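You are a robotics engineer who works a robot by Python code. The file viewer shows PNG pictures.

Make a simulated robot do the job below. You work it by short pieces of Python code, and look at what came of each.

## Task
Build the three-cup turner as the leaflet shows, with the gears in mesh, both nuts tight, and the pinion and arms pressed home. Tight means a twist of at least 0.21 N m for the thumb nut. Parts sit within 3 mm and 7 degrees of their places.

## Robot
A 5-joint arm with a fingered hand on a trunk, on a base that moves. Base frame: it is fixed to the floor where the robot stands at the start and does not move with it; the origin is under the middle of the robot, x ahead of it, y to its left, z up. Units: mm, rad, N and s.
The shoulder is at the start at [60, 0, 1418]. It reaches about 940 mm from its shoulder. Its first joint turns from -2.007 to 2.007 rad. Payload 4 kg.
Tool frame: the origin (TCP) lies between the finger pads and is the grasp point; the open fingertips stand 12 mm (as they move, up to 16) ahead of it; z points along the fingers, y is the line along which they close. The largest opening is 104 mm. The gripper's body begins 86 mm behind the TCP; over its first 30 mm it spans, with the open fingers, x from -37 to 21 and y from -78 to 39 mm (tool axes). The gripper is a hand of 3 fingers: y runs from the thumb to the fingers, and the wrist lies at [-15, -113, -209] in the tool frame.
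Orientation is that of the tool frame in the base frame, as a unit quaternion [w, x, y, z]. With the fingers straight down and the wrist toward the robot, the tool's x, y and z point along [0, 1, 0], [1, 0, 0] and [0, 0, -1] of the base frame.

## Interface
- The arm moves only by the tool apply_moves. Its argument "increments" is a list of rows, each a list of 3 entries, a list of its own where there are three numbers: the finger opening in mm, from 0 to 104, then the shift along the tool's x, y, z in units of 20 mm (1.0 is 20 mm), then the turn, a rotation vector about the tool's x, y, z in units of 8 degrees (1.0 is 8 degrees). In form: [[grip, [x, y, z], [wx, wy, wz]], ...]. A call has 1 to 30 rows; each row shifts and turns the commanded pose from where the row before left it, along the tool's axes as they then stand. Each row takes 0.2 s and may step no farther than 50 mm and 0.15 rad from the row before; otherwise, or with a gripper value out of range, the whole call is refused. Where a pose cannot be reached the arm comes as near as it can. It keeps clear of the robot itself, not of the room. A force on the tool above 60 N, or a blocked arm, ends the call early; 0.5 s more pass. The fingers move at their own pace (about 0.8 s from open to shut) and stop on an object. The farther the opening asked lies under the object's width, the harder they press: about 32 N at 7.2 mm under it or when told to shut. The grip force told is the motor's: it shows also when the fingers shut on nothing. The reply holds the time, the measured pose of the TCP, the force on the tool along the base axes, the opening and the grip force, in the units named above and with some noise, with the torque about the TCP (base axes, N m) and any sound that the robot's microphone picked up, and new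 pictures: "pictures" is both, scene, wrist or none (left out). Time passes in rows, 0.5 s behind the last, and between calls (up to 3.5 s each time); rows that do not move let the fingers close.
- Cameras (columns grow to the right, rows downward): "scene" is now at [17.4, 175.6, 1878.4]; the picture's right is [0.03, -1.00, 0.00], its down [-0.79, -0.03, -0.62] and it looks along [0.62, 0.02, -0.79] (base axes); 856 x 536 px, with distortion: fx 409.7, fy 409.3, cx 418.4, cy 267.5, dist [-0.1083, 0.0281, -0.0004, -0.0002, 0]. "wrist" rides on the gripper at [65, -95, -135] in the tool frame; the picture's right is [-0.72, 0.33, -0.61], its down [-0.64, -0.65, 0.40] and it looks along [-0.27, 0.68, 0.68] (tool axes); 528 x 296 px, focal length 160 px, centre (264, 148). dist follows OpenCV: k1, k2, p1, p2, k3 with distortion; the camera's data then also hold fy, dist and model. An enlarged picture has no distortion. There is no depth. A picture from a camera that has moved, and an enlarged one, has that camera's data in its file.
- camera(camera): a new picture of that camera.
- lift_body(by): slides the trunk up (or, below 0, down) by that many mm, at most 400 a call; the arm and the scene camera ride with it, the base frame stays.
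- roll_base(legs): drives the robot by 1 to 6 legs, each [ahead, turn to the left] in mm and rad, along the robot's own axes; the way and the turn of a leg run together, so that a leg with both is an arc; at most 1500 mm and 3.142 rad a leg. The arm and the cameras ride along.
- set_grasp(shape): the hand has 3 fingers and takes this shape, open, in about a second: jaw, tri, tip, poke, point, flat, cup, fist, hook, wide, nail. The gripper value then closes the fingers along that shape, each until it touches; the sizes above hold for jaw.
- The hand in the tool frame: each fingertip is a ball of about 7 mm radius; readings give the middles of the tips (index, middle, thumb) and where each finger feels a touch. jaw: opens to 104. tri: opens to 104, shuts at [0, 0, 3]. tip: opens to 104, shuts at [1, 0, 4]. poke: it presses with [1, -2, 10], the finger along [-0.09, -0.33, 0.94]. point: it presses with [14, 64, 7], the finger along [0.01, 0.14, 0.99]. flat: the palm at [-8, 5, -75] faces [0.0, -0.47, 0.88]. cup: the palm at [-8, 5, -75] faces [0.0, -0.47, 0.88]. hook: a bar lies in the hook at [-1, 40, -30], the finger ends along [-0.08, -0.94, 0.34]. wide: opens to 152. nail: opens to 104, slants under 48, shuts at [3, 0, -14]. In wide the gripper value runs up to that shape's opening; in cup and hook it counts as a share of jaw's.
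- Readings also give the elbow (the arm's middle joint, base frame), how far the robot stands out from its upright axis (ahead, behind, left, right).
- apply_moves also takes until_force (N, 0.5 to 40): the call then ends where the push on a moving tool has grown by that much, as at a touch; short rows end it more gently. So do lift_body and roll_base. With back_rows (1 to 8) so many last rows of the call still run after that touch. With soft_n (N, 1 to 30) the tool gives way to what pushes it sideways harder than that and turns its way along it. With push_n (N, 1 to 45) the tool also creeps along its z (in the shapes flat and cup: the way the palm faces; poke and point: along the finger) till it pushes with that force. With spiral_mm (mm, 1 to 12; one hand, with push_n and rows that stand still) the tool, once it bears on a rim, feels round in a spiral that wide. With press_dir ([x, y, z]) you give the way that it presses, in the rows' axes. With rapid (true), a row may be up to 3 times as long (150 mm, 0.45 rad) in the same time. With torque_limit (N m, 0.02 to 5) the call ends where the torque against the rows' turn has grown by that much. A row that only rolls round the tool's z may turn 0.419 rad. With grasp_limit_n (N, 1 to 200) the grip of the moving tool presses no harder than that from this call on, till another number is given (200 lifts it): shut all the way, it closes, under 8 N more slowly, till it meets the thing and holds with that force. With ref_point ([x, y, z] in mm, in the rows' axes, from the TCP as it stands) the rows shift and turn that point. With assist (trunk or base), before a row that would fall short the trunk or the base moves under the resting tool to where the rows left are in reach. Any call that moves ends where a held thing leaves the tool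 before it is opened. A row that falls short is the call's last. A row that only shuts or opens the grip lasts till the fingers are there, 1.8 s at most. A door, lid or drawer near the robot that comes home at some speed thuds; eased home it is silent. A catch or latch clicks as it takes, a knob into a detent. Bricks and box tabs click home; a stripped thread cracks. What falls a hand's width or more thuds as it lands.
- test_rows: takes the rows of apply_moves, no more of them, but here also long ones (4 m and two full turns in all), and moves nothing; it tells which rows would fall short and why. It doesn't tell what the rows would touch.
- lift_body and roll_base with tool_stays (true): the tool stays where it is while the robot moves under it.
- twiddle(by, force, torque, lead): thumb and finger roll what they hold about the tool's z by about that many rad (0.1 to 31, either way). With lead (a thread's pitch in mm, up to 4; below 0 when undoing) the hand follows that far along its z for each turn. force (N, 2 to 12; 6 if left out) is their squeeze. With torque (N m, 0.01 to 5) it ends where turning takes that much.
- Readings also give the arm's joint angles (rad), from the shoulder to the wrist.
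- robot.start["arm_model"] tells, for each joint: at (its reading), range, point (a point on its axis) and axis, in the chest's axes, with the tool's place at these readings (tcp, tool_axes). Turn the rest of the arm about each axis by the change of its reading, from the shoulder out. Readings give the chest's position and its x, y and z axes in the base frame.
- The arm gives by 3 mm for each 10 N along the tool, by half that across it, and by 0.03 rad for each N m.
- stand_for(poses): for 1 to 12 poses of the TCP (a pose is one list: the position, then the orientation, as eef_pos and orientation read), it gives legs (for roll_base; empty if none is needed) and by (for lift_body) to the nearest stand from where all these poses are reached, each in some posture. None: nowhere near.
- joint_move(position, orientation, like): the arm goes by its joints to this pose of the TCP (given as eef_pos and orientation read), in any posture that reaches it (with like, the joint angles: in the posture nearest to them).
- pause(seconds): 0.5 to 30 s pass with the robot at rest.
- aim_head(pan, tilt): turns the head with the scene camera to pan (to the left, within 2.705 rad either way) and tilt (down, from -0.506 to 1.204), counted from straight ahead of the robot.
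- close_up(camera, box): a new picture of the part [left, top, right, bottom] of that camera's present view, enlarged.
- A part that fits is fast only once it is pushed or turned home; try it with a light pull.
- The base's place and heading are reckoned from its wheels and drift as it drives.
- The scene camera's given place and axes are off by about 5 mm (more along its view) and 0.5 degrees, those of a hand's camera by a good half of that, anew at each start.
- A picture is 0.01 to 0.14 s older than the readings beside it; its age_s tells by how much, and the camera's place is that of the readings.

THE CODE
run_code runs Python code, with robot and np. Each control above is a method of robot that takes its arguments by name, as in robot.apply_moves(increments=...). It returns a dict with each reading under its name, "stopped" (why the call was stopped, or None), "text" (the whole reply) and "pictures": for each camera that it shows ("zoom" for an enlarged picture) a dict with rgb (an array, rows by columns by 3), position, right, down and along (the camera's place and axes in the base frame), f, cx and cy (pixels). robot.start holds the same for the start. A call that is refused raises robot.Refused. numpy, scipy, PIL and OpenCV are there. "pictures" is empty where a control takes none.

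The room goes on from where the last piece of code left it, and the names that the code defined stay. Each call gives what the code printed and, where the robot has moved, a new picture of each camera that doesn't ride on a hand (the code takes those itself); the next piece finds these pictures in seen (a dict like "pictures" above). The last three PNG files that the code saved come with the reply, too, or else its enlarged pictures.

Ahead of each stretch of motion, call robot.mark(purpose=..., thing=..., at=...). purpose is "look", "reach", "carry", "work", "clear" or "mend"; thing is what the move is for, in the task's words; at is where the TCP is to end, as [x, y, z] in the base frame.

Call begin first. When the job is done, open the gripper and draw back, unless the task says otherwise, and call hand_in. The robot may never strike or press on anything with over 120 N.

Request:
begin()

```text
The code runs in /workdir/runs/start0.
clock: 0.0
eef_pos: [279.3, 182.9, 955.0]
orientation: [0.091, 0.451, 0.858, 0.228]
contact_force: [-0.1, -0.6, 0.5]
ft_torque: [0.01, 0.02, -0.03]
opening: 103.7
gripper_force: 0.1
shape: jaw
fingertips: [[5.7, 57.7, 2.8], [-10.6, 59.0, 3.9], [0.3, -59.1, 1.6]]
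joint angles: [-0.637, 1.684, 0.0, 2.328, 0.0, -2.011, 0.054]
elbow: [328.7, 195.0, 1345.3]
trunk travel left (down, up): [-931.0, 59.0]
robot x, y, heading: [3.3, 3.6, 0.0]
stands out: [412.0, 286.0, 326.0, 326.0]
chest position: [-0.2, 0.3, 1418.0]
chest axes: [[1.0, 0.0, 0.0], [0.0, 1.0, -0.0002], [0.0, 0.0002, 1.0]]
head pan, tilt: [0.031, 0.906]
at 0 s; pictures: scene
```

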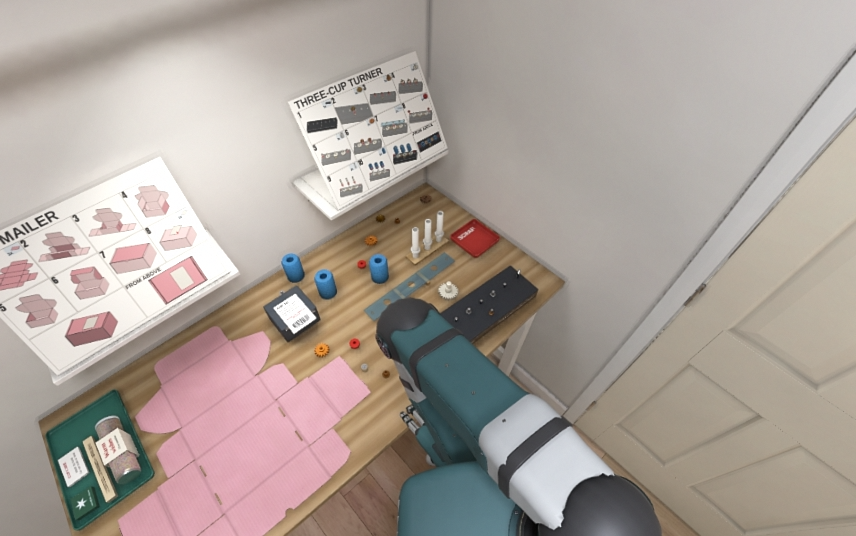

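```python
from PIL import Image
import json
print({k:(v if k!='pictures' else None) for k,v in robot.start.items()})
def save(p,name):
    Image.fromarray(np.asarray(p['rgb']).astype(np.uint8)).save(name)
r=robot.close_up(camera='scene',box=[280,45,460,215])
z=r['pictures']['zoom']; print({k:v for k,v in z.items() if k!='rgb'}, z['rgb'].shape)
save(z,'leaf.png')
r=robot.close_up(camera='scene',box=[340,180,560,350])
save(r['pictures']['zoom'],'parts.png')
r=robot.close_up(camera='scene',box=[250,230,450,400])
save(r['pictures']['zoom'],'parts2.png')
```

```text
{'stopped': None, 'text': 'clock: 0.0\neef_pos: [279.3, 182.9, 955.0]\norientation: [0.091, 0.451, 0.858, 0.228]\ncontact_force: [-0.1, -0.6, 0.5]\nft_torque: [0.01, 0.02, -0.03]\nopening: 103.7\ngripper_force: 0.1\nshape: jaw\nfingertips: [[5.7, 57.7, 2.8], [-10.6, 59.0, 3.9], [0.3, -59.1, 1.6]]\njoint angles: [-0.637, 1.684, 0.0, 2.328, 0.0, -2.011, 0.054]\nelbow: [328.7, 195.0, 1345.3]\ntrunk travel left (down, up): [-931.0, 59.0]\nrobot x, y, heading: [3.3, 3.6, 0.0]\nstands out: [412.0, 286.0, 326.0, 326.0]\nchest position: [-0.2, 0.3, 1418.0]\nchest axes: [[1.0, 0.0, 0.0], [0.0, 1.0, -0.0002], [0.0, 0.0002, 1.0]]\nhead pan, tilt: [0.031, 0.906]', 'clock': 0.0, 'eef_pos': [279.3, 182.9, 955.0], 'orientation': [0.091, 0.451, 0.858, 0.228], 'contact_force': [-0.1, -0.6, 0.5], 'ft_torque': [0.01, 0.02, -0.03], 'opening': 103.7, 'gripper_force': 0.1, 'shape': 'jaw', 'fingertips': [[5.7, 57.7, 2.8], [-10.6, 59.0, 3.9], [0.3, -59.1, 1.6]], 'joint angles': [-0.637, 1.684, 0.0, 2.328, 0.0, -2.011, 0.054], 'elbow': [328.7, 195.0, 1345.3], 'trunk travel left (down, up)': [-931.0, 59.0], 'robot x, y, heading': [3.3, 3.6, 0.0], 'stands out': [412.0, 286.0, 326.0, 326.0], 'chest position': [-0.2, 0.3, 1418.0], 'chest axes':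 [[1.0, 0.0, 0.0], [0.0, 1.0, -0.0002], [0.0, 0.0002, 1.0]], 'head pan, tilt': [0.031, 0.906], 'pictures': None, 'arm_model': {'at': [-0.63722, 1.68477, 0.0, 2.32827, 0.0, -2.0101, 0.05393], 'range': [[-1.95477, 1.95477], [-0.31416, 2.70526], [0.0, 0.0], [0.03491, 2.56563], [0.0, 0.0], [-2.00713, 2.00713], [-3.00197, 3.00197]], 'point': [[60.0, -0.2, -99.9], [60.0, -0.2, 0.1], [141.3, 60.0, -11.5], [327.6, 197.9, -75.6], [277.1, 160.5, -177.3], [128.8, 50.8, -332.5], [179.9, 88.6, -361.9]], 'axis': [[0.0, 0.0002, -1.0], [-0.595, 0.8037, 0.0001], [0.0, 0.0, 0.0], [-0.595, 0.8037, 0.0001], [0.0, 0.0, 0.0], [-0.595, 0.8037, 0.0001], [0.7298, 0.5404, -0.4188]], 'slides': [False, False, False, False, False, False, False], 'tcp': [278.9, 183.0, -462.4], 'tool_axes': [[-0.576, 0.816, 0.0491], [0.7333, 0.4892, 0.4722], [0.3613, 0.3079, -0.8801]]}}
{'position': array([  17.4,  175.6, 1878.4]), 'right': array([ 3.220e-02, -9.995e-01,  2.000e-04]), 'down': array([-0.7864, -0.0255, -0.6172]), 'along': array([ 0.6169,  0.0198, -0.7868]), 'f': 1222.8, 'cx': 579.2, 'cy': 693.7, 'age_s': 0.045} (537, 856, 3)
at 0 s; pictures: leaf.png, parts.png, parts2.png
```

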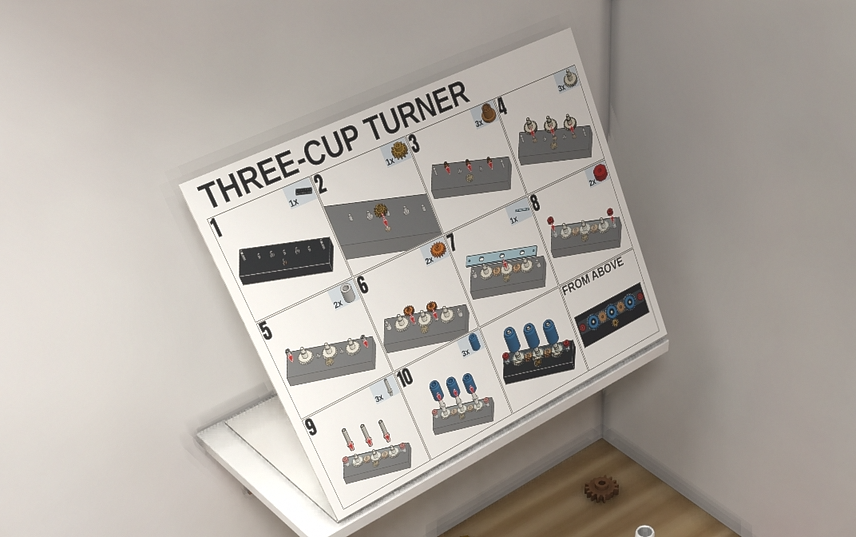

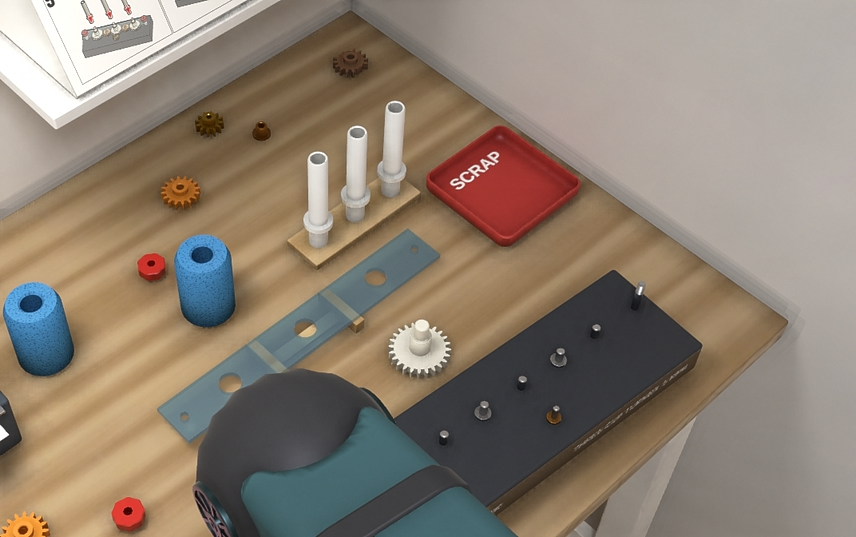

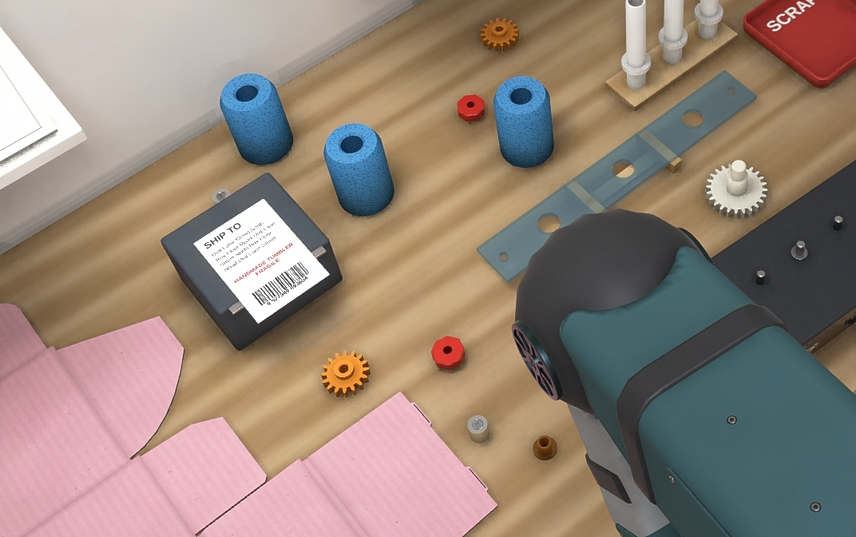

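```python
def zoom(box,name=None,cam='scene',up=1):
    r=robot.close_up(camera=cam,box=[int(b) for b in box]); z=r['pictures']['zoom']
    if name:
        im=Image.fromarray(np.asarray(z['rgb']).astype(np.uint8))
        if up!=1: im=im.resize((int(im.width*up),int(im.height*up)),Image.LANCZOS)
        im.save(name)
    return z
z=zoom([290,75,400,145],'l1.png',up=1.6);print(z['f'])
z=zoom([355,55,455,130],'l2.png',up=1.6);print(z['f'])
z=zoom([310,125,410,205],'l3.png',up=1.6);print(z['f'])
```

```text
2913.2
2746.0
2654.6
at 0 s; pictures: l1.png, l2.png, l3.png
```

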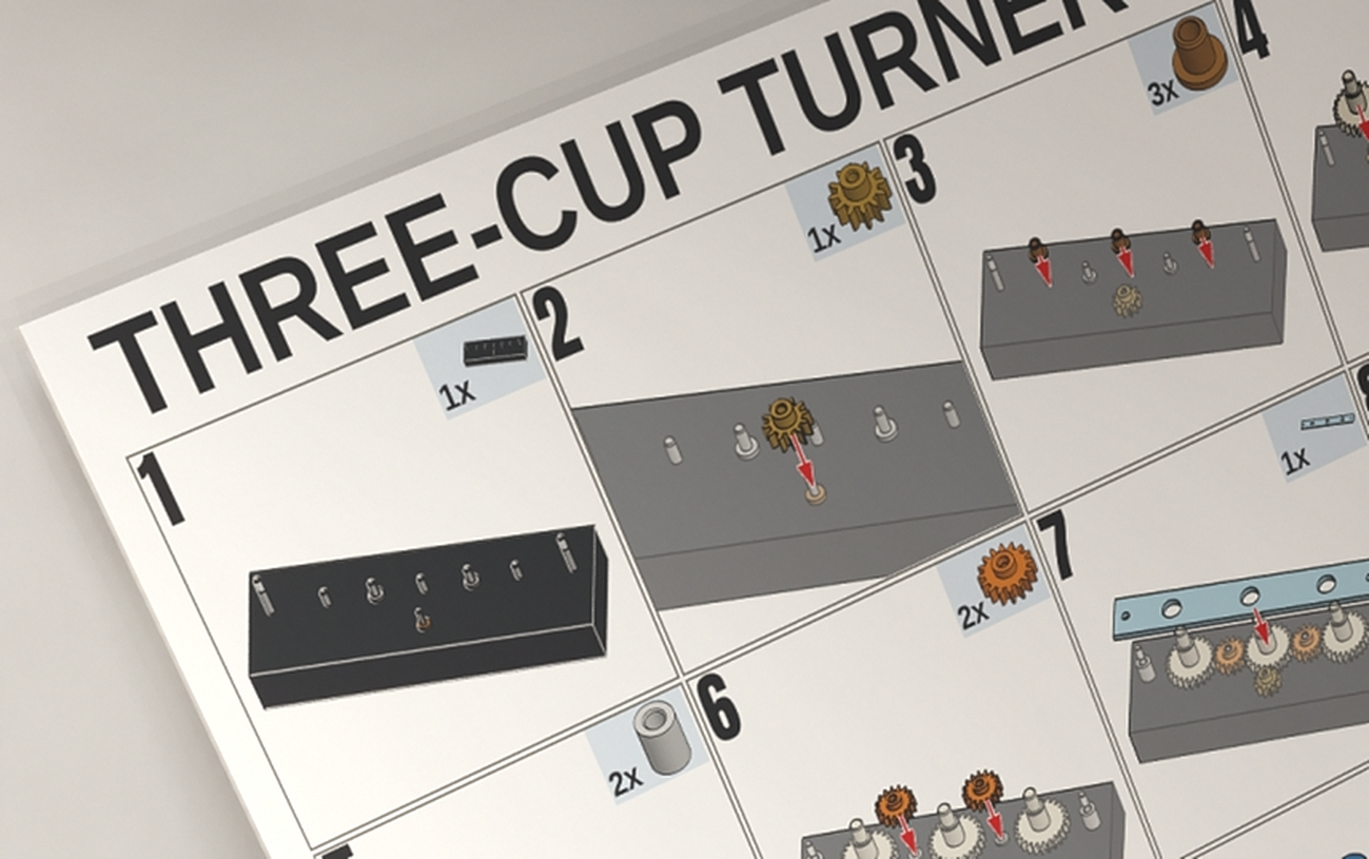

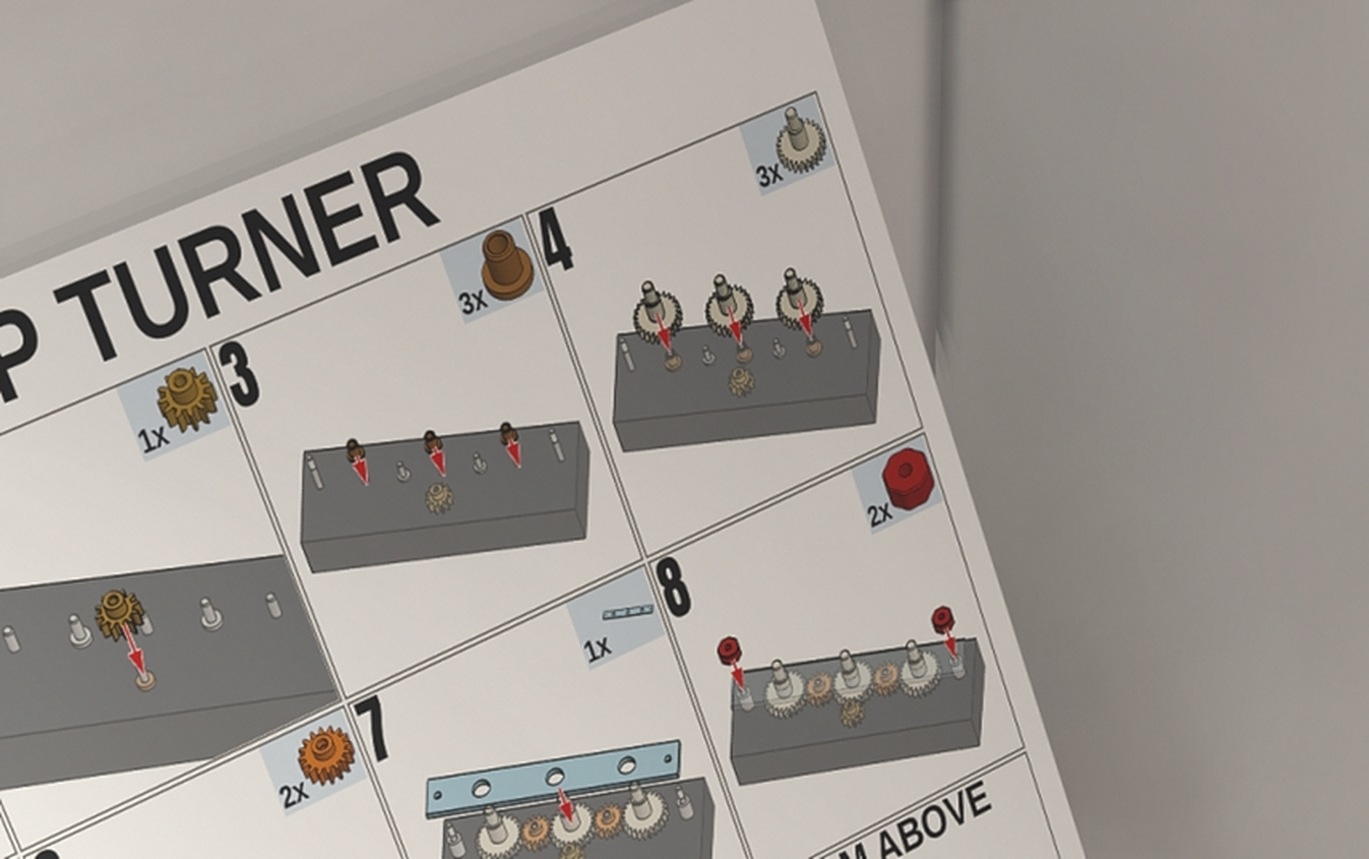

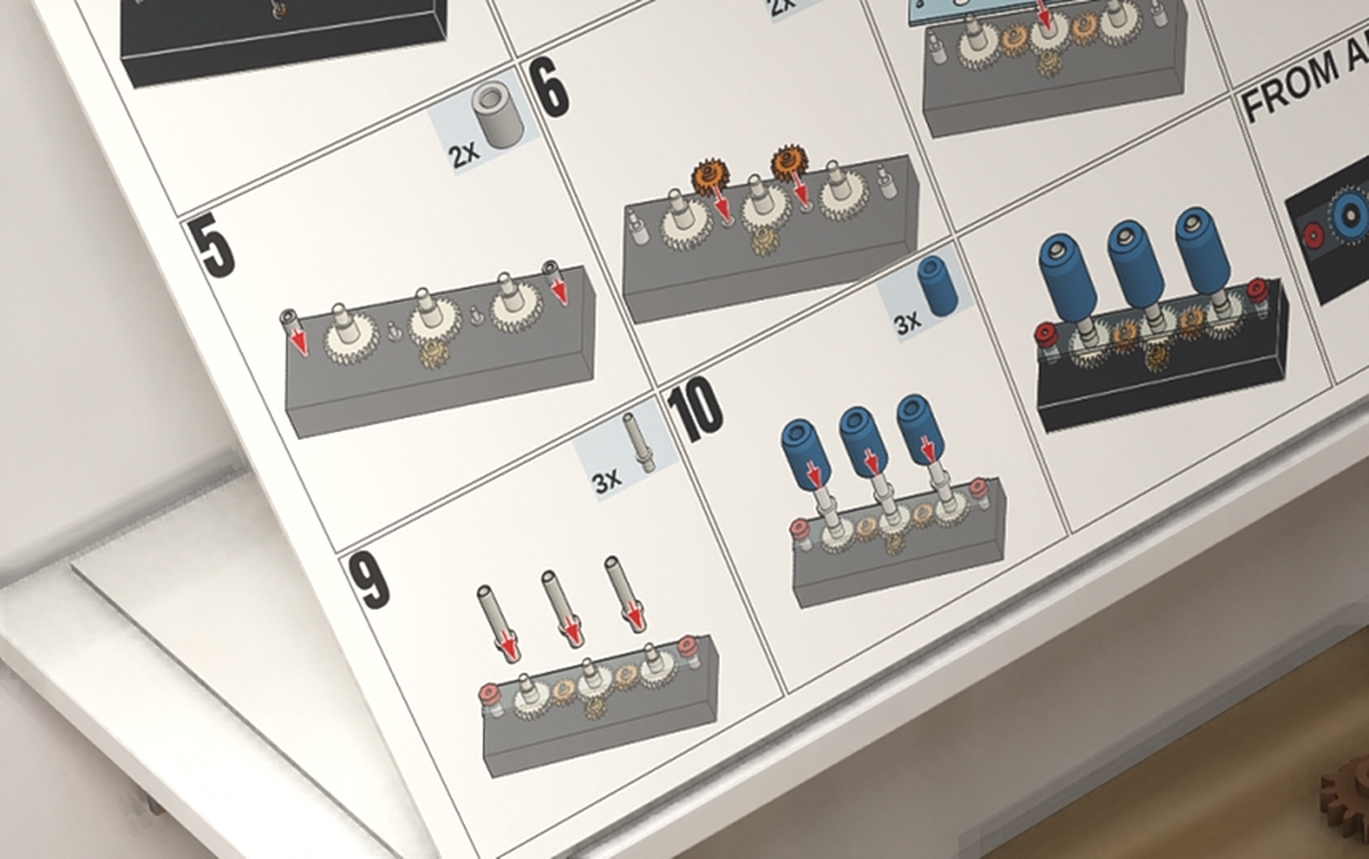

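```python
z=zoom([380,110,450,170],'l1.png',up=1.6);print(z['f'])
z=zoom([350,185,450,255],'l2.png',up=1.6);print(z['f'])
z=zoom([430,260,545,345],'l3.png',up=1.6);print(z['f'])
```

```text
3543.4
3110.2
2547.2
at 0 s; pictures: l1.png, l2.png, l3.png
```

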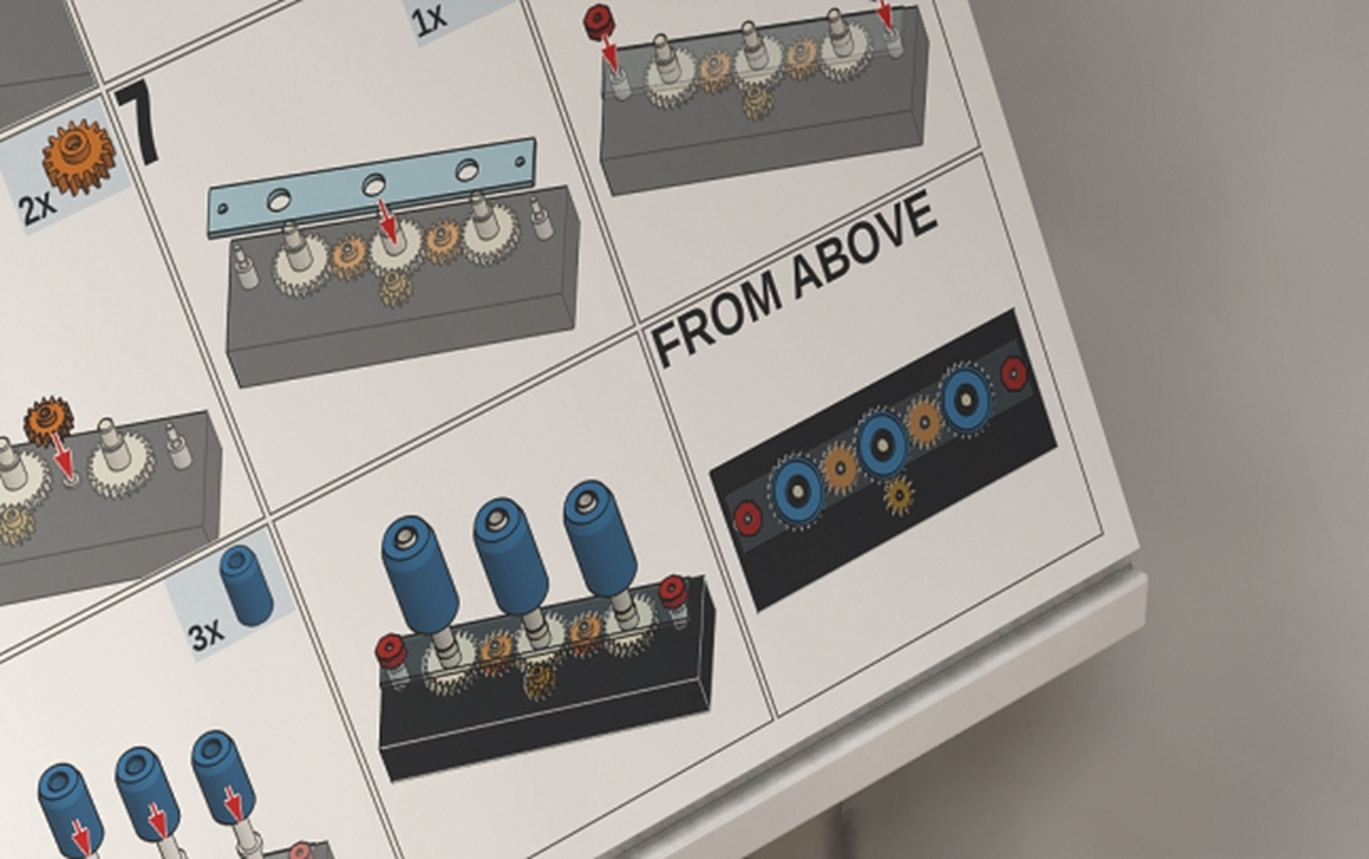

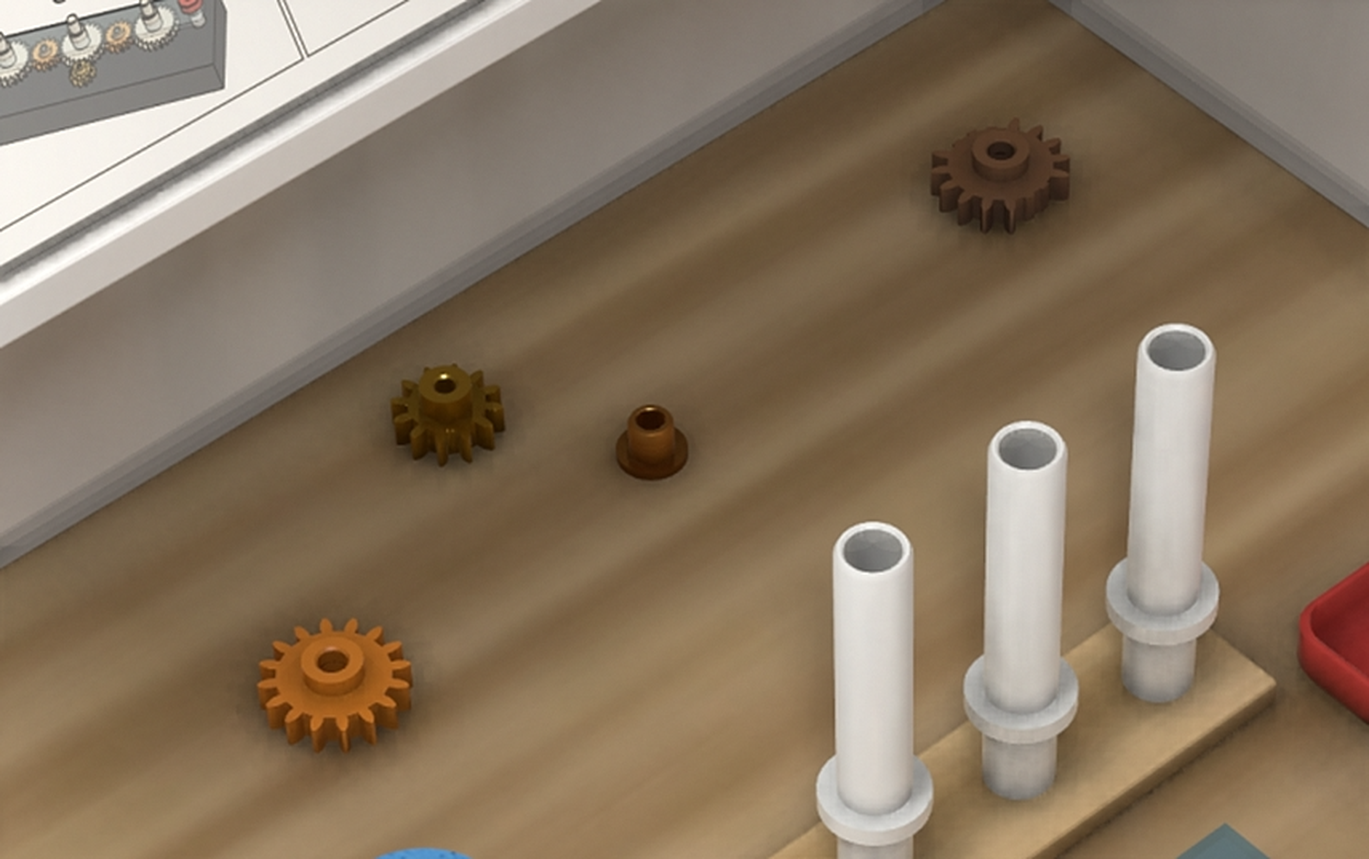

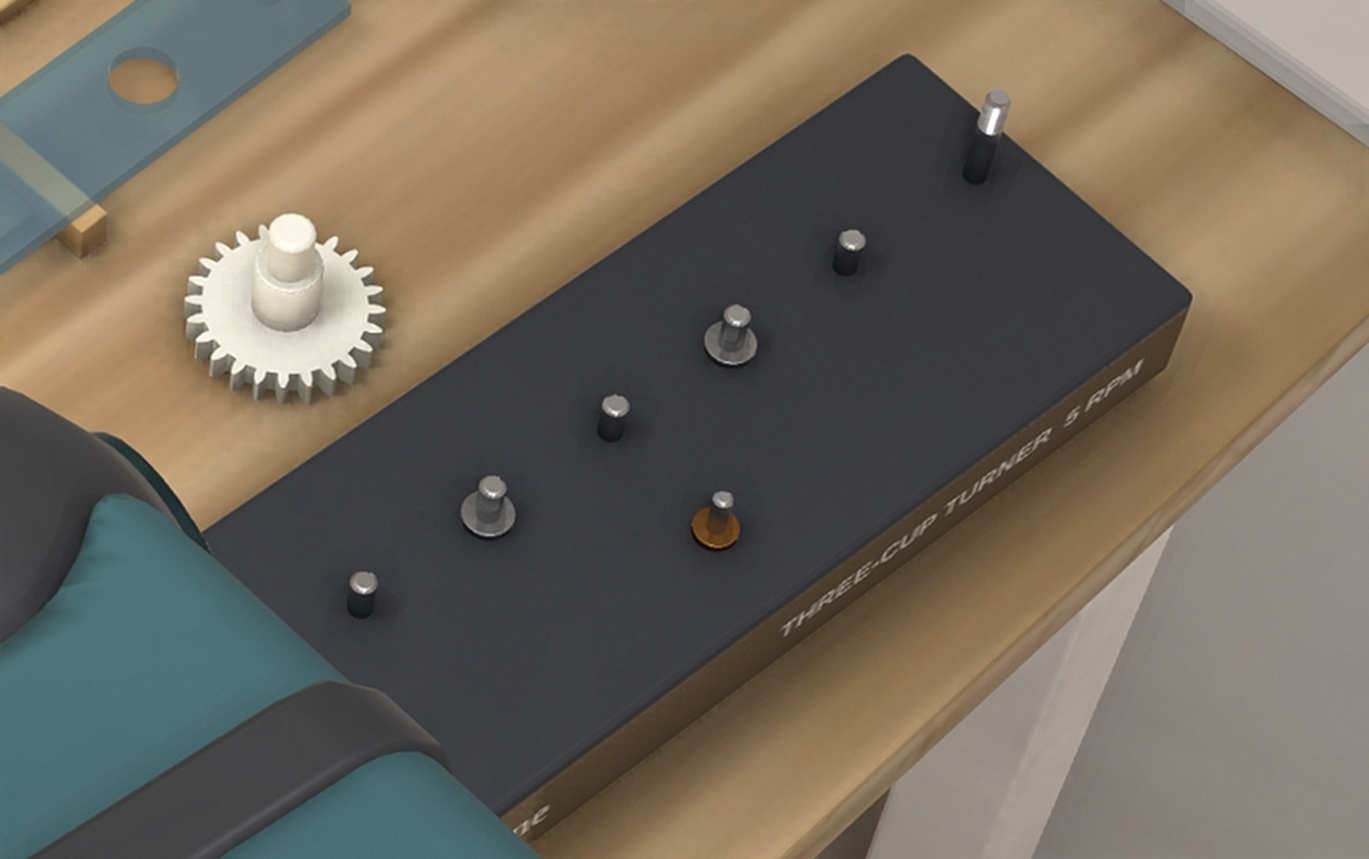

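```python
r=robot.camera(camera='wrist'); w0=r['pictures']['wrist']; print({k:v for k,v in w0.items() if k!='rgb'})
Image.fromarray(w0['rgb']).resize((1584,888),Image.LANCZOS).save('w.png')
r=robot.camera(camera='scene'); s0=r['pictures']['scene']; print({k:v for k,v in s0.items() if k!='rgb'})
Image.fromarray(s0['rgb']).resize((1712,1072),Image.LANCZOS).save('s.png')
print(r['text'])
import time
```

```text
{'position': array([ 122.6,  147.9, 1033.8]), 'right': array([ 0.4321, -0.6171,  0.6577]), 'down': array([ 0.0356, -0.7169, -0.6962]), 'along': array([ 0.9012,  0.3242, -0.2877]), 'f': 160.5, 'cx': 264.0, 'cy': 148.0, 'age_s': 0.037}
{'position': array([  17.4,  175.6, 1878.4]), 'right': array([ 3.220e-02, -9.995e-01,  2.000e-04]), 'down': array([-0.7864, -0.0255, -0.6172]), 'along': array([ 0.6169,  0.0198, -0.7868]), 'f': 409.7, 'cx': 418.4, 'cy': 267.5, 'fy': 409.3, 'dist': array([-0.1083,  0.0281, -0.0004, -0.0002,  0.    ]), 'model': 'radial', 'age_s': 0.045}
taken
at 0 s; pictures: w.png, s.png
```

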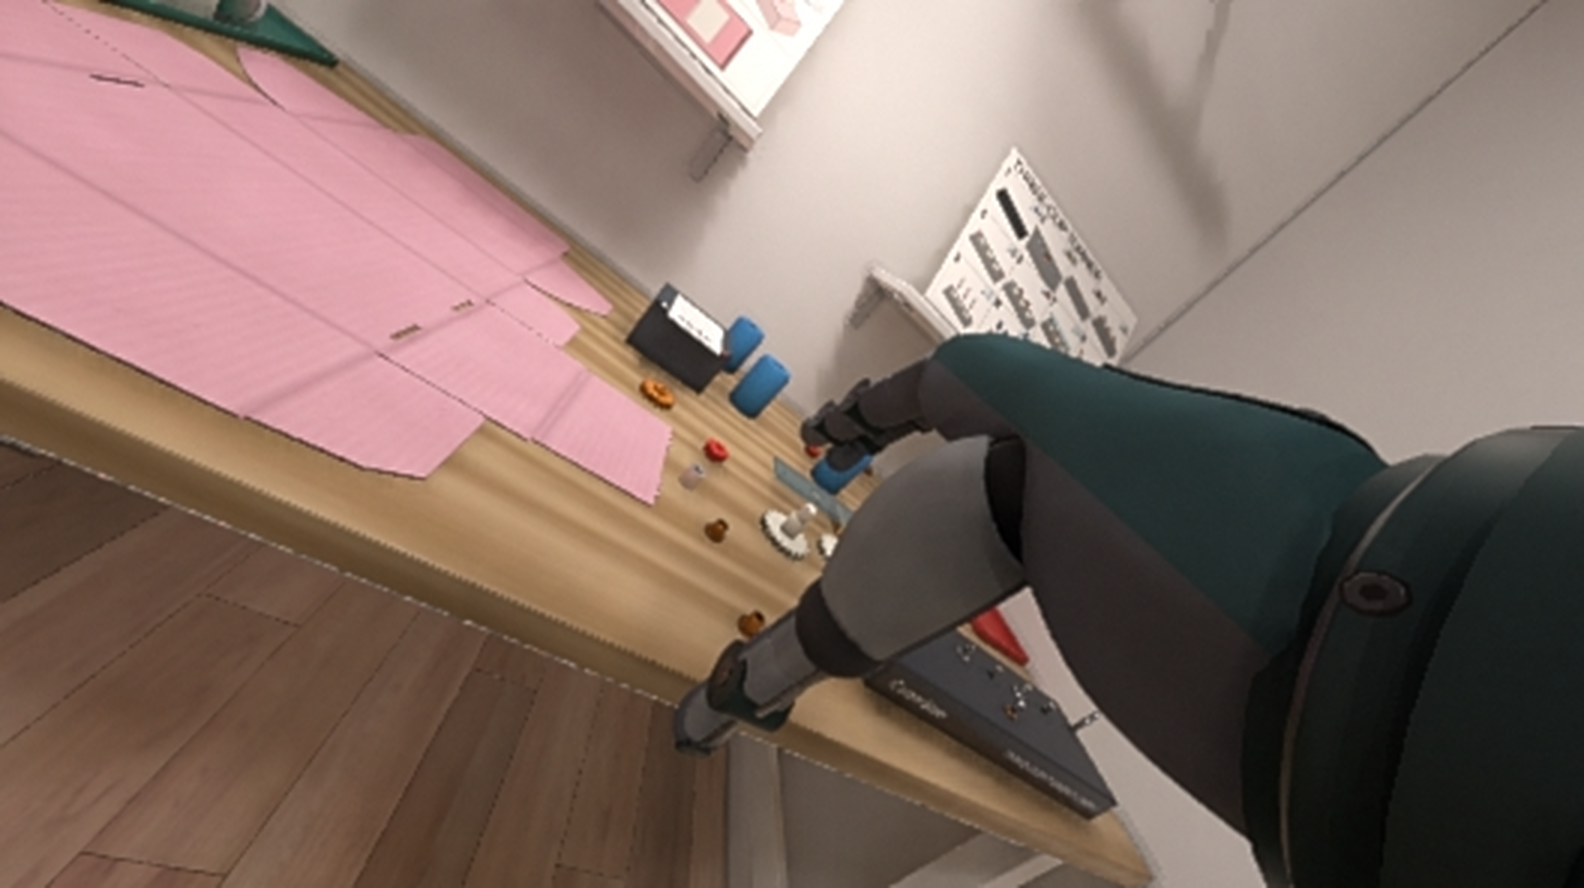

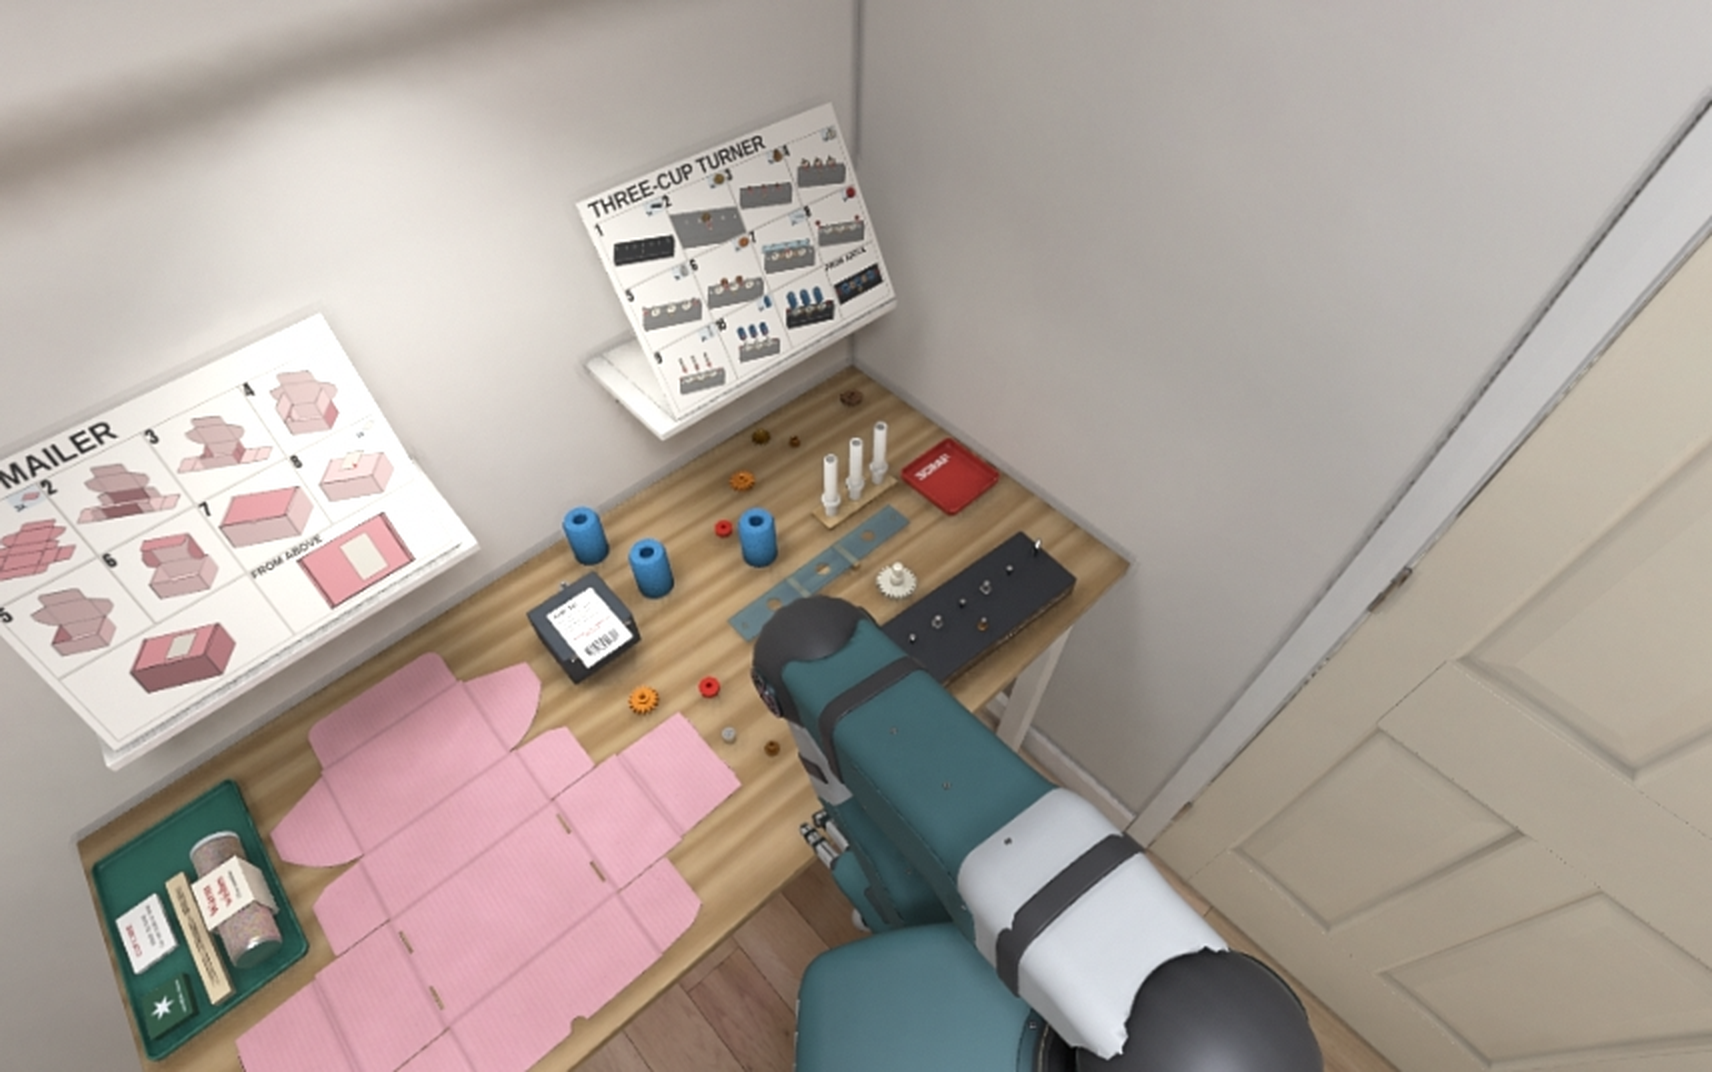

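```python
zw=zoom([180,90,330,230],'l1.png',cam='wrist',up=2); print({k:v for k,v in zw.items() if k!='rgb'}, zw['rgb'].shape)
zs=zoom([270,300,410,400],'l2.png',up=1.6); print({k:v for k,v in zs.items() if k!='rgb'})
```

```text
{'position': array([ 122.6,  147.9, 1033.8]), 'right': array([ 0.4321, -0.6171,  0.6577]), 'down': array([ 0.0356, -0.7169, -0.6962]), 'along': array([ 0.9012,  0.3242, -0.2877]), 'f': 339.4, 'cx': 283.0, 'cy': 122.6, 'age_s': 0.037} (296, 528, 3)
{'position': array([  17.4,  175.6, 1878.4]), 'right': array([ 3.220e-02, -9.995e-01,  2.000e-04]), 'down': array([-0.7864, -0.0255, -0.6172]), 'along': array([ 0.6169,  0.0198, -0.7868]), 'f': 2122.2, 'cx': 843.8, 'cy': -168.7, 'age_s': 0.045}
at 0 s; pictures: l1.png, l2.png
```

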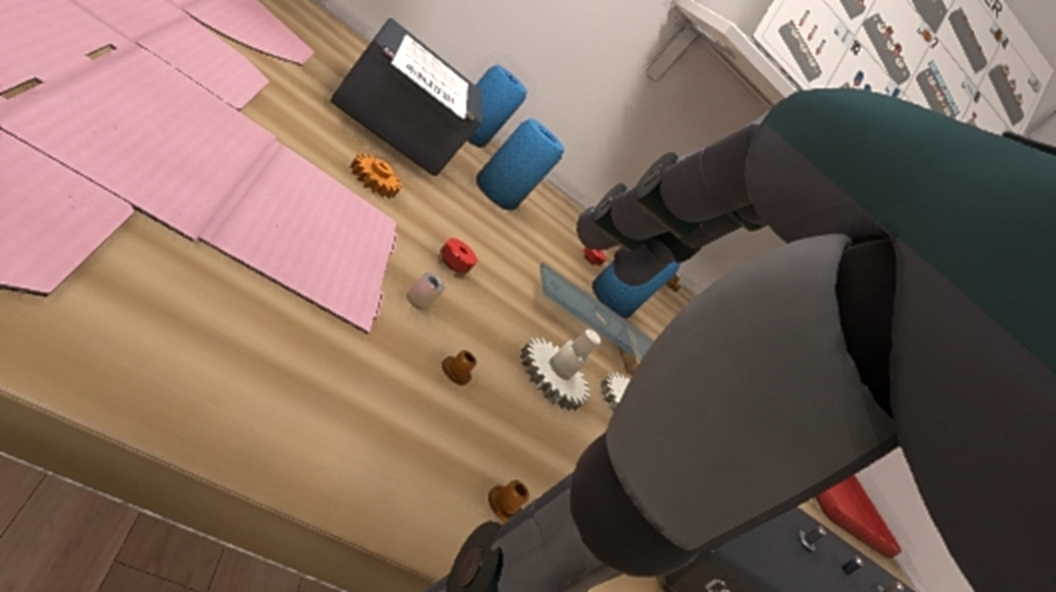

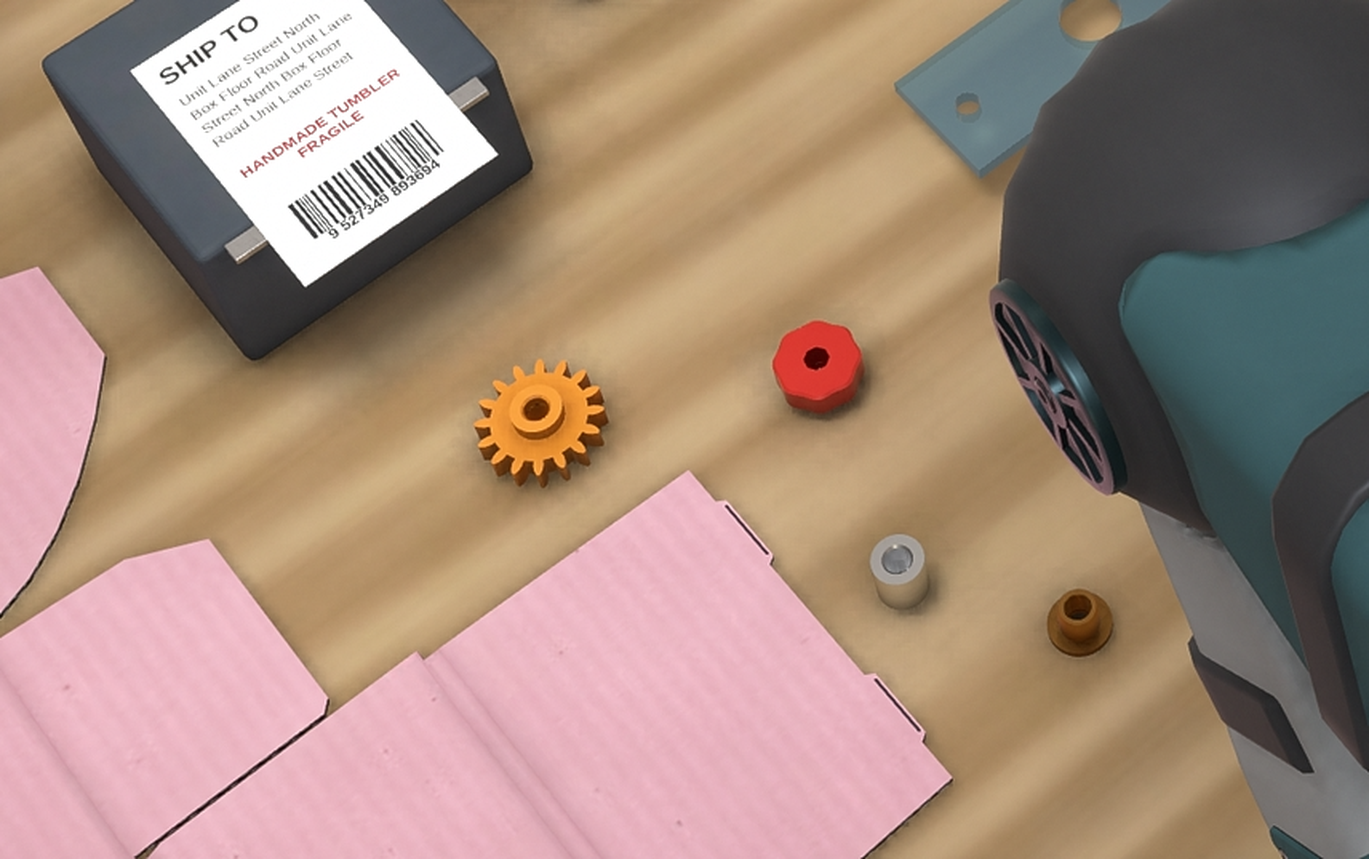

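```python
import cv2
from scipy.spatial.transform import Rotation as Rot
np.set_printoptions(precision=3,suppress=True,linewidth=160)
def camR(p):
    R=np.array([p['right'],p['down'],p['along']],float)
    u,s,vt=np.linalg.svd(R); return u@vt
def ray(p,u,v,up=1):
    if up!=1: u=(u+0.5)/up-0.5; v=(v+0.5)/up-0.5
    if p.get('dist') is not None:
        K=np.array([[p['f'],0,p['cx']],[0,p.get('fy',p['f']),p['cy']],[0,0,1]])
        x,y=cv2.undistortPointsIter(np.array([[[u,v]]],float),K,np.array(p['dist']),None,None,(3,100,1e-9))[0,0]
    else: x=(u-p['cx'])/p['f']; y=(v-p['cy'])/p['f']
    d=camR(p).T@np.array([x,y,1]); return np.array(p['position'],float),d/np.linalg.norm(d)
def onz(p,u,v,z,up=1):
    o,d=ray(p,u,v,up); return o+d*(z-o[2])/d[2]
def proj(p,X,up=1):
    X=np.atleast_2d(np.array(X,float)); c=(X-p['position'])@camR(p).T
    x=c[:,0]/c[:,2]; y=c[:,1]/c[:,2]
    if p.get('dist') is not None:
        k1,k2,p1,p2,k3=p['dist']; r2=x*x+y*y; f=1+k1*r2+k2*r2*r2+k3*r2**3
        x,y=x*f+2*p1*x*y+p2*(r2+2*x*x), y*f+p1*(r2+2*y*y)+2*p2*x*y
    uv=np.c_[x*p['f']+p['cx'],y*p.get('fy',p['f'])+p['cy']]
    return ((uv+0.5)*up-0.5).squeeze()
def tri(rays):
    A=np.zeros((3,3));b=np.zeros(3)
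    for o,d in rays:
        M=np.eye(3)-np.outer(d,d);A+=M;b+=M@o
    X=np.linalg.solve(A,b)
    return X,[round(float(np.linalg.norm(np.cross(X-o,d))),2) for o,d in rays]
for n,a,b in [('card corner1',(952,779),(369,331)),('card corner2',(688,471),(397,222)),('nut top',(817,358),(462,252)),('spacer top',(897,559),(433,283)),('bush top',(1078,605),(468,359)),('idler top',(536,409),(383,166)),('plate corner',(895,88),(541,263))]:
    print(n,tri([ray(zs,*a,1.6),ray(zw,*b,2)]))
```

```text
card corner1 (array([423.327, 312.513, 813.283]), [4.53, 4.53])
card corner2 (array([529.   , 413.011, 812.107]), [5.79, 5.79])
nut top (array([567.014, 373.05 , 821.828]), [5.0, 5.0])
spacer top (array([491.757, 336.43 , 826.726]), [4.72, 4.72])
bush top (array([478.867, 276.203, 821.982]), [4.0, 4.0])
idler top (array([544.749, 466.074, 823.93 ]), [5.6, 5.6])
plate corner (array([672.797, 357.52 , 827.725]), [4.88, 4.88])
at 0 s; pictures: none, as the robot has not moved
```

```python
T=810
pts={'far right':(853,366,T),'near right':(1131,565,T),'far left':(78,843,T),'front edge':(640,1030,T),'front edge2':(800,868,T),
'pinion':(761,437,T+10),'bushA':(795,441,T+6),'badgear':(851,398,T+6),'idlerA':(742,481,T+8),'nutA':(723,528,T+8),'foam1':(590,552,T),'foam2':(655,585,T),'foam3':(760,555,T),
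'arm1':(831,513,T+8),'arm2':(856,497,T+8),'arm3':(879,480,T+8),'big1':(897,580,T+8),'spacerA':(564,585,T+16),'idlerB':(643,700,T+8),'nutB':(709,687,T+8),'spacerB':(728,735,T+8),'bushB':(772,748,T+6),
'base c1':(1021,532,T+40),'base c2':(1076,579,T+40),'motor':(983,625,T+40),'mid':(962,604,T+40),'plate1':(729,621,T+15),'plate2':(893,504,T+15),'door floor':(1150,845,0),'wall floor':(1030,750,0)}
for k,(u,v,z) in pts.items(): print(k,onz(s0,u,v,z,2))
print('shelf corner',tri([ray(s0,585,362,2),ray(w0,872,266,3)]))
print('leaflet top left',tri([ray(s0,577,203,2),ray(w0,1014,148,3)]))
print('leaflet top right',tri([ray(s0,831,104,2),ray(w0,1138,323,3)]))
print('mailer shelf corner',tri([ray(s0,479,546,2),ray(w0,752,146,3)]))
print('table near right',tri([ray(s0,1131,565,2),ray(w0,1150,872,3)]))
print('base c2',tri([ray(s0,1076,579,2),ray(w0,1115,803,3)]))
print('bushC',onz(w0,751,624,T+6,3),'big2',onz(w0,785,535,T+6,3),'big3',onz(w0,835,552,T+6,3))
```

```text
far right [1284.791  185.029  810.   ]
near right [ 809.229 -279.288  810.   ]
far left [ 283.125 1227.982  810.   ]
front edge [118.519 407.425 810.   ]
front edge2 [314.674 232.518 810.   ]
pinion [1070.362  348.116  820.   ]
bushA [1065.985  286.051  816.   ]
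badgear [1184.16   186.933  816.   ]
idlerA [963.917 371.725 818.   ]
nutA [858.476 392.378 818.   ]
foam1 [807.265 608.389 810.   ]
foam2 [745.528 489.016 810.   ]
foam3 [810.617 326.93  810.   ]
arm1 [896.556 214.365 818.   ]
arm2 [933.463 172.997 818.   ]
arm3 [973.836 133.724 818.   ]
big1 [762.504 105.127 818.   ]
spacerA [729.255 629.496 826.   ]
idlerB [539.841 470.948 818.   ]
nutB [564.535 378.446 818.   ]
spacerB [491.068 342.746 818.   ]
bushB [474.974 280.206 816.   ]
base c1 [840.416 -93.866 850.   ]
base c2 [ 750.11  -170.109  850.   ]
motor [662.698 -18.916 850.   ]
mid [698.958  10.033 850.   ]
plate1 [673.335 360.665 825.   ]
plate2 [913.879 110.371 825.   ]
door floor [ 607.095 -526.154    0.   ]
wall floor [ 838.542 -269.605    0.   ]
shelf corner (array([ 942.221,  572.224, 1101.119]), [5.25, 5.25])
leaflet top left (array([ 926.879,  515.803, 1365.515]), [6.6, 6.6])
leaflet top right (array([1214.014,  214.44 , 1360.61 ]), [8.68, 8.68])
mailer shelf corner (array([ 613.109,  635.679, 1085.246]), [6.52, 6.52])
table near right (array([ 816.356, -280.682,  802.138]), [2.34, 2.34])
base c2 (array([ 753.491, -173.054,  844.423]), [1.22, 1.22])
bushC [438.779 188.117 816.   ] big2 [580.054 249.718 816.   ] big3 [658.064 210.714 816.   ]
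at 0 s; pictures: none, as the robot has not moved
```

```python
AM=robot.start['arm_model']
q0=np.array(AM['at']); PT=np.array(AM['point']); AX=np.array(AM['axis'])
Rt0=np.array(AM['tool_axes']).T; u,s,vt=np.linalg.svd(Rt0); Rt0=u@vt; tcp0=np.array(AM['tcp'])
def fk_chest(q,pts=False):
    R=np.eye(3); t=np.zeros(3); out={}
    for i in [0,1,3,5,6]:
        a=AX[i]/np.linalg.norm(AX[i]); Ri=Rot.from_rotvec(a*(q[i]-q0[i])).as_matrix()
        out[i]=R@PT[i]+t
        t=R@(PT[i]-Ri@PT[i])+t; R=R@Ri
    if pts: return R@tcp0+t,R@Rt0,out
    return R@tcp0+t,R@Rt0
print('roll axis in tool',Rt0.T@AX[6],'pts',Rt0.T@(PT[6]-tcp0),Rt0.T@(PT[5]-tcp0))
print(np.linalg.norm(PT[3]-PT[1]),np.linalg.norm(PT[5]-PT[3]))
from scipy.optimize import least_squares
def ikdown(p):
    def f(x):
        q=np.array([x[0],x[1],0,x[2],0,x[3],x[4]]); P,R=fk_chest(q); return np.r_[P-p,300*R[:2,2]]
    s=least_squares(f,[0,1.3,1.5,-0.4,0]); return s.x,s.cost
for p in [(500,0,-500),(300,0,-500),(800,0,-400)]:
    x,c=ikdown(np.array(p,float)); print(x,c); print(fk_chest([x[0],x[1],0,x[2],0,x[3],x[4]])[1])
def Rdown(az): 
    c,s=np.cos(az),np.sin(az); return np.array([[-s,c,0],[c,s,0],[0,0,-1.]]).T
def quat(R):
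    x,y,z,w=Rot.from_matrix(R).as_quat(); return [float(w),float(x),float(y),float(z)]
def Rq(q): return Rot.from_quat([q[1],q[2],q[3],q[0]]).as_matrix()
for poses in [[[1070,348,825]+quat(Rdown(np.radians(45)))],[[699,10,880]+quat(Rdown(np.radians(45)))],[[1070,348,825]+quat(Rdown(np.radians(25)))],[[729,629,825]+quat(Rdown(np.radians(45)))]]:
    try: print(robot.stand_for(poses=poses))
    except Exception as e: print('E',e)
```

```text
roll axis in tool [0.    0.602 0.799] pts [ -15.078  -71.322 -153.292] [ -15.048 -113.403 -209.271]
341.44378746727847 356.5914468968654
[ 0.034  1.268  2.003 -0.775 -0.   ] 6.671632899282047e-27
[[ 0.034  0.999 -0.   ]
 [ 0.999 -0.034  0.   ]
 [-0.    -0.    -1.   ]]
[ 0.062  1.48   2.414 -1.399 -0.   ] 3.3101175108093593e-26
[[ 0.062  0.998  0.   ]
 [ 0.998 -0.062 -0.   ]
 [ 0.     0.    -1.   ]]
[ 0.02   1.395  0.922  0.179 -0.   ] 1.9835714791422017e-25
[[ 0.02  1.    0.  ]
 [ 1.   -0.02 -0.  ]
 [-0.   -0.   -1.  ]]
{'stopped': None, 'text': 'legs: None\nby: None', 'legs': None, 'by': None, 'pictures': {}}
{'stopped': None, 'text': 'legs: None\nby: None', 'legs': None, 'by': None, 'pictures': {}}
{'stopped': None, 'text': 'legs: [[450.0, 0.0], [0.0, 1.047]]\nby: -300.0', 'legs': [[450.0, 0.0], [0.0, 1.047]], 'by': -300.0, 'pictures': {}}
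{'stopped': None, 'text': 'legs: [[0.0, 0.588], [270.4, 0.0], [0.0, -0.588]]\nby: -300.0', 'legs': [[0.0, 0.588], [270.4, 0.0], [0.0, -0.588]], 'by': -300.0, 'pictures': {}}
at 0 s; pictures: scene
```

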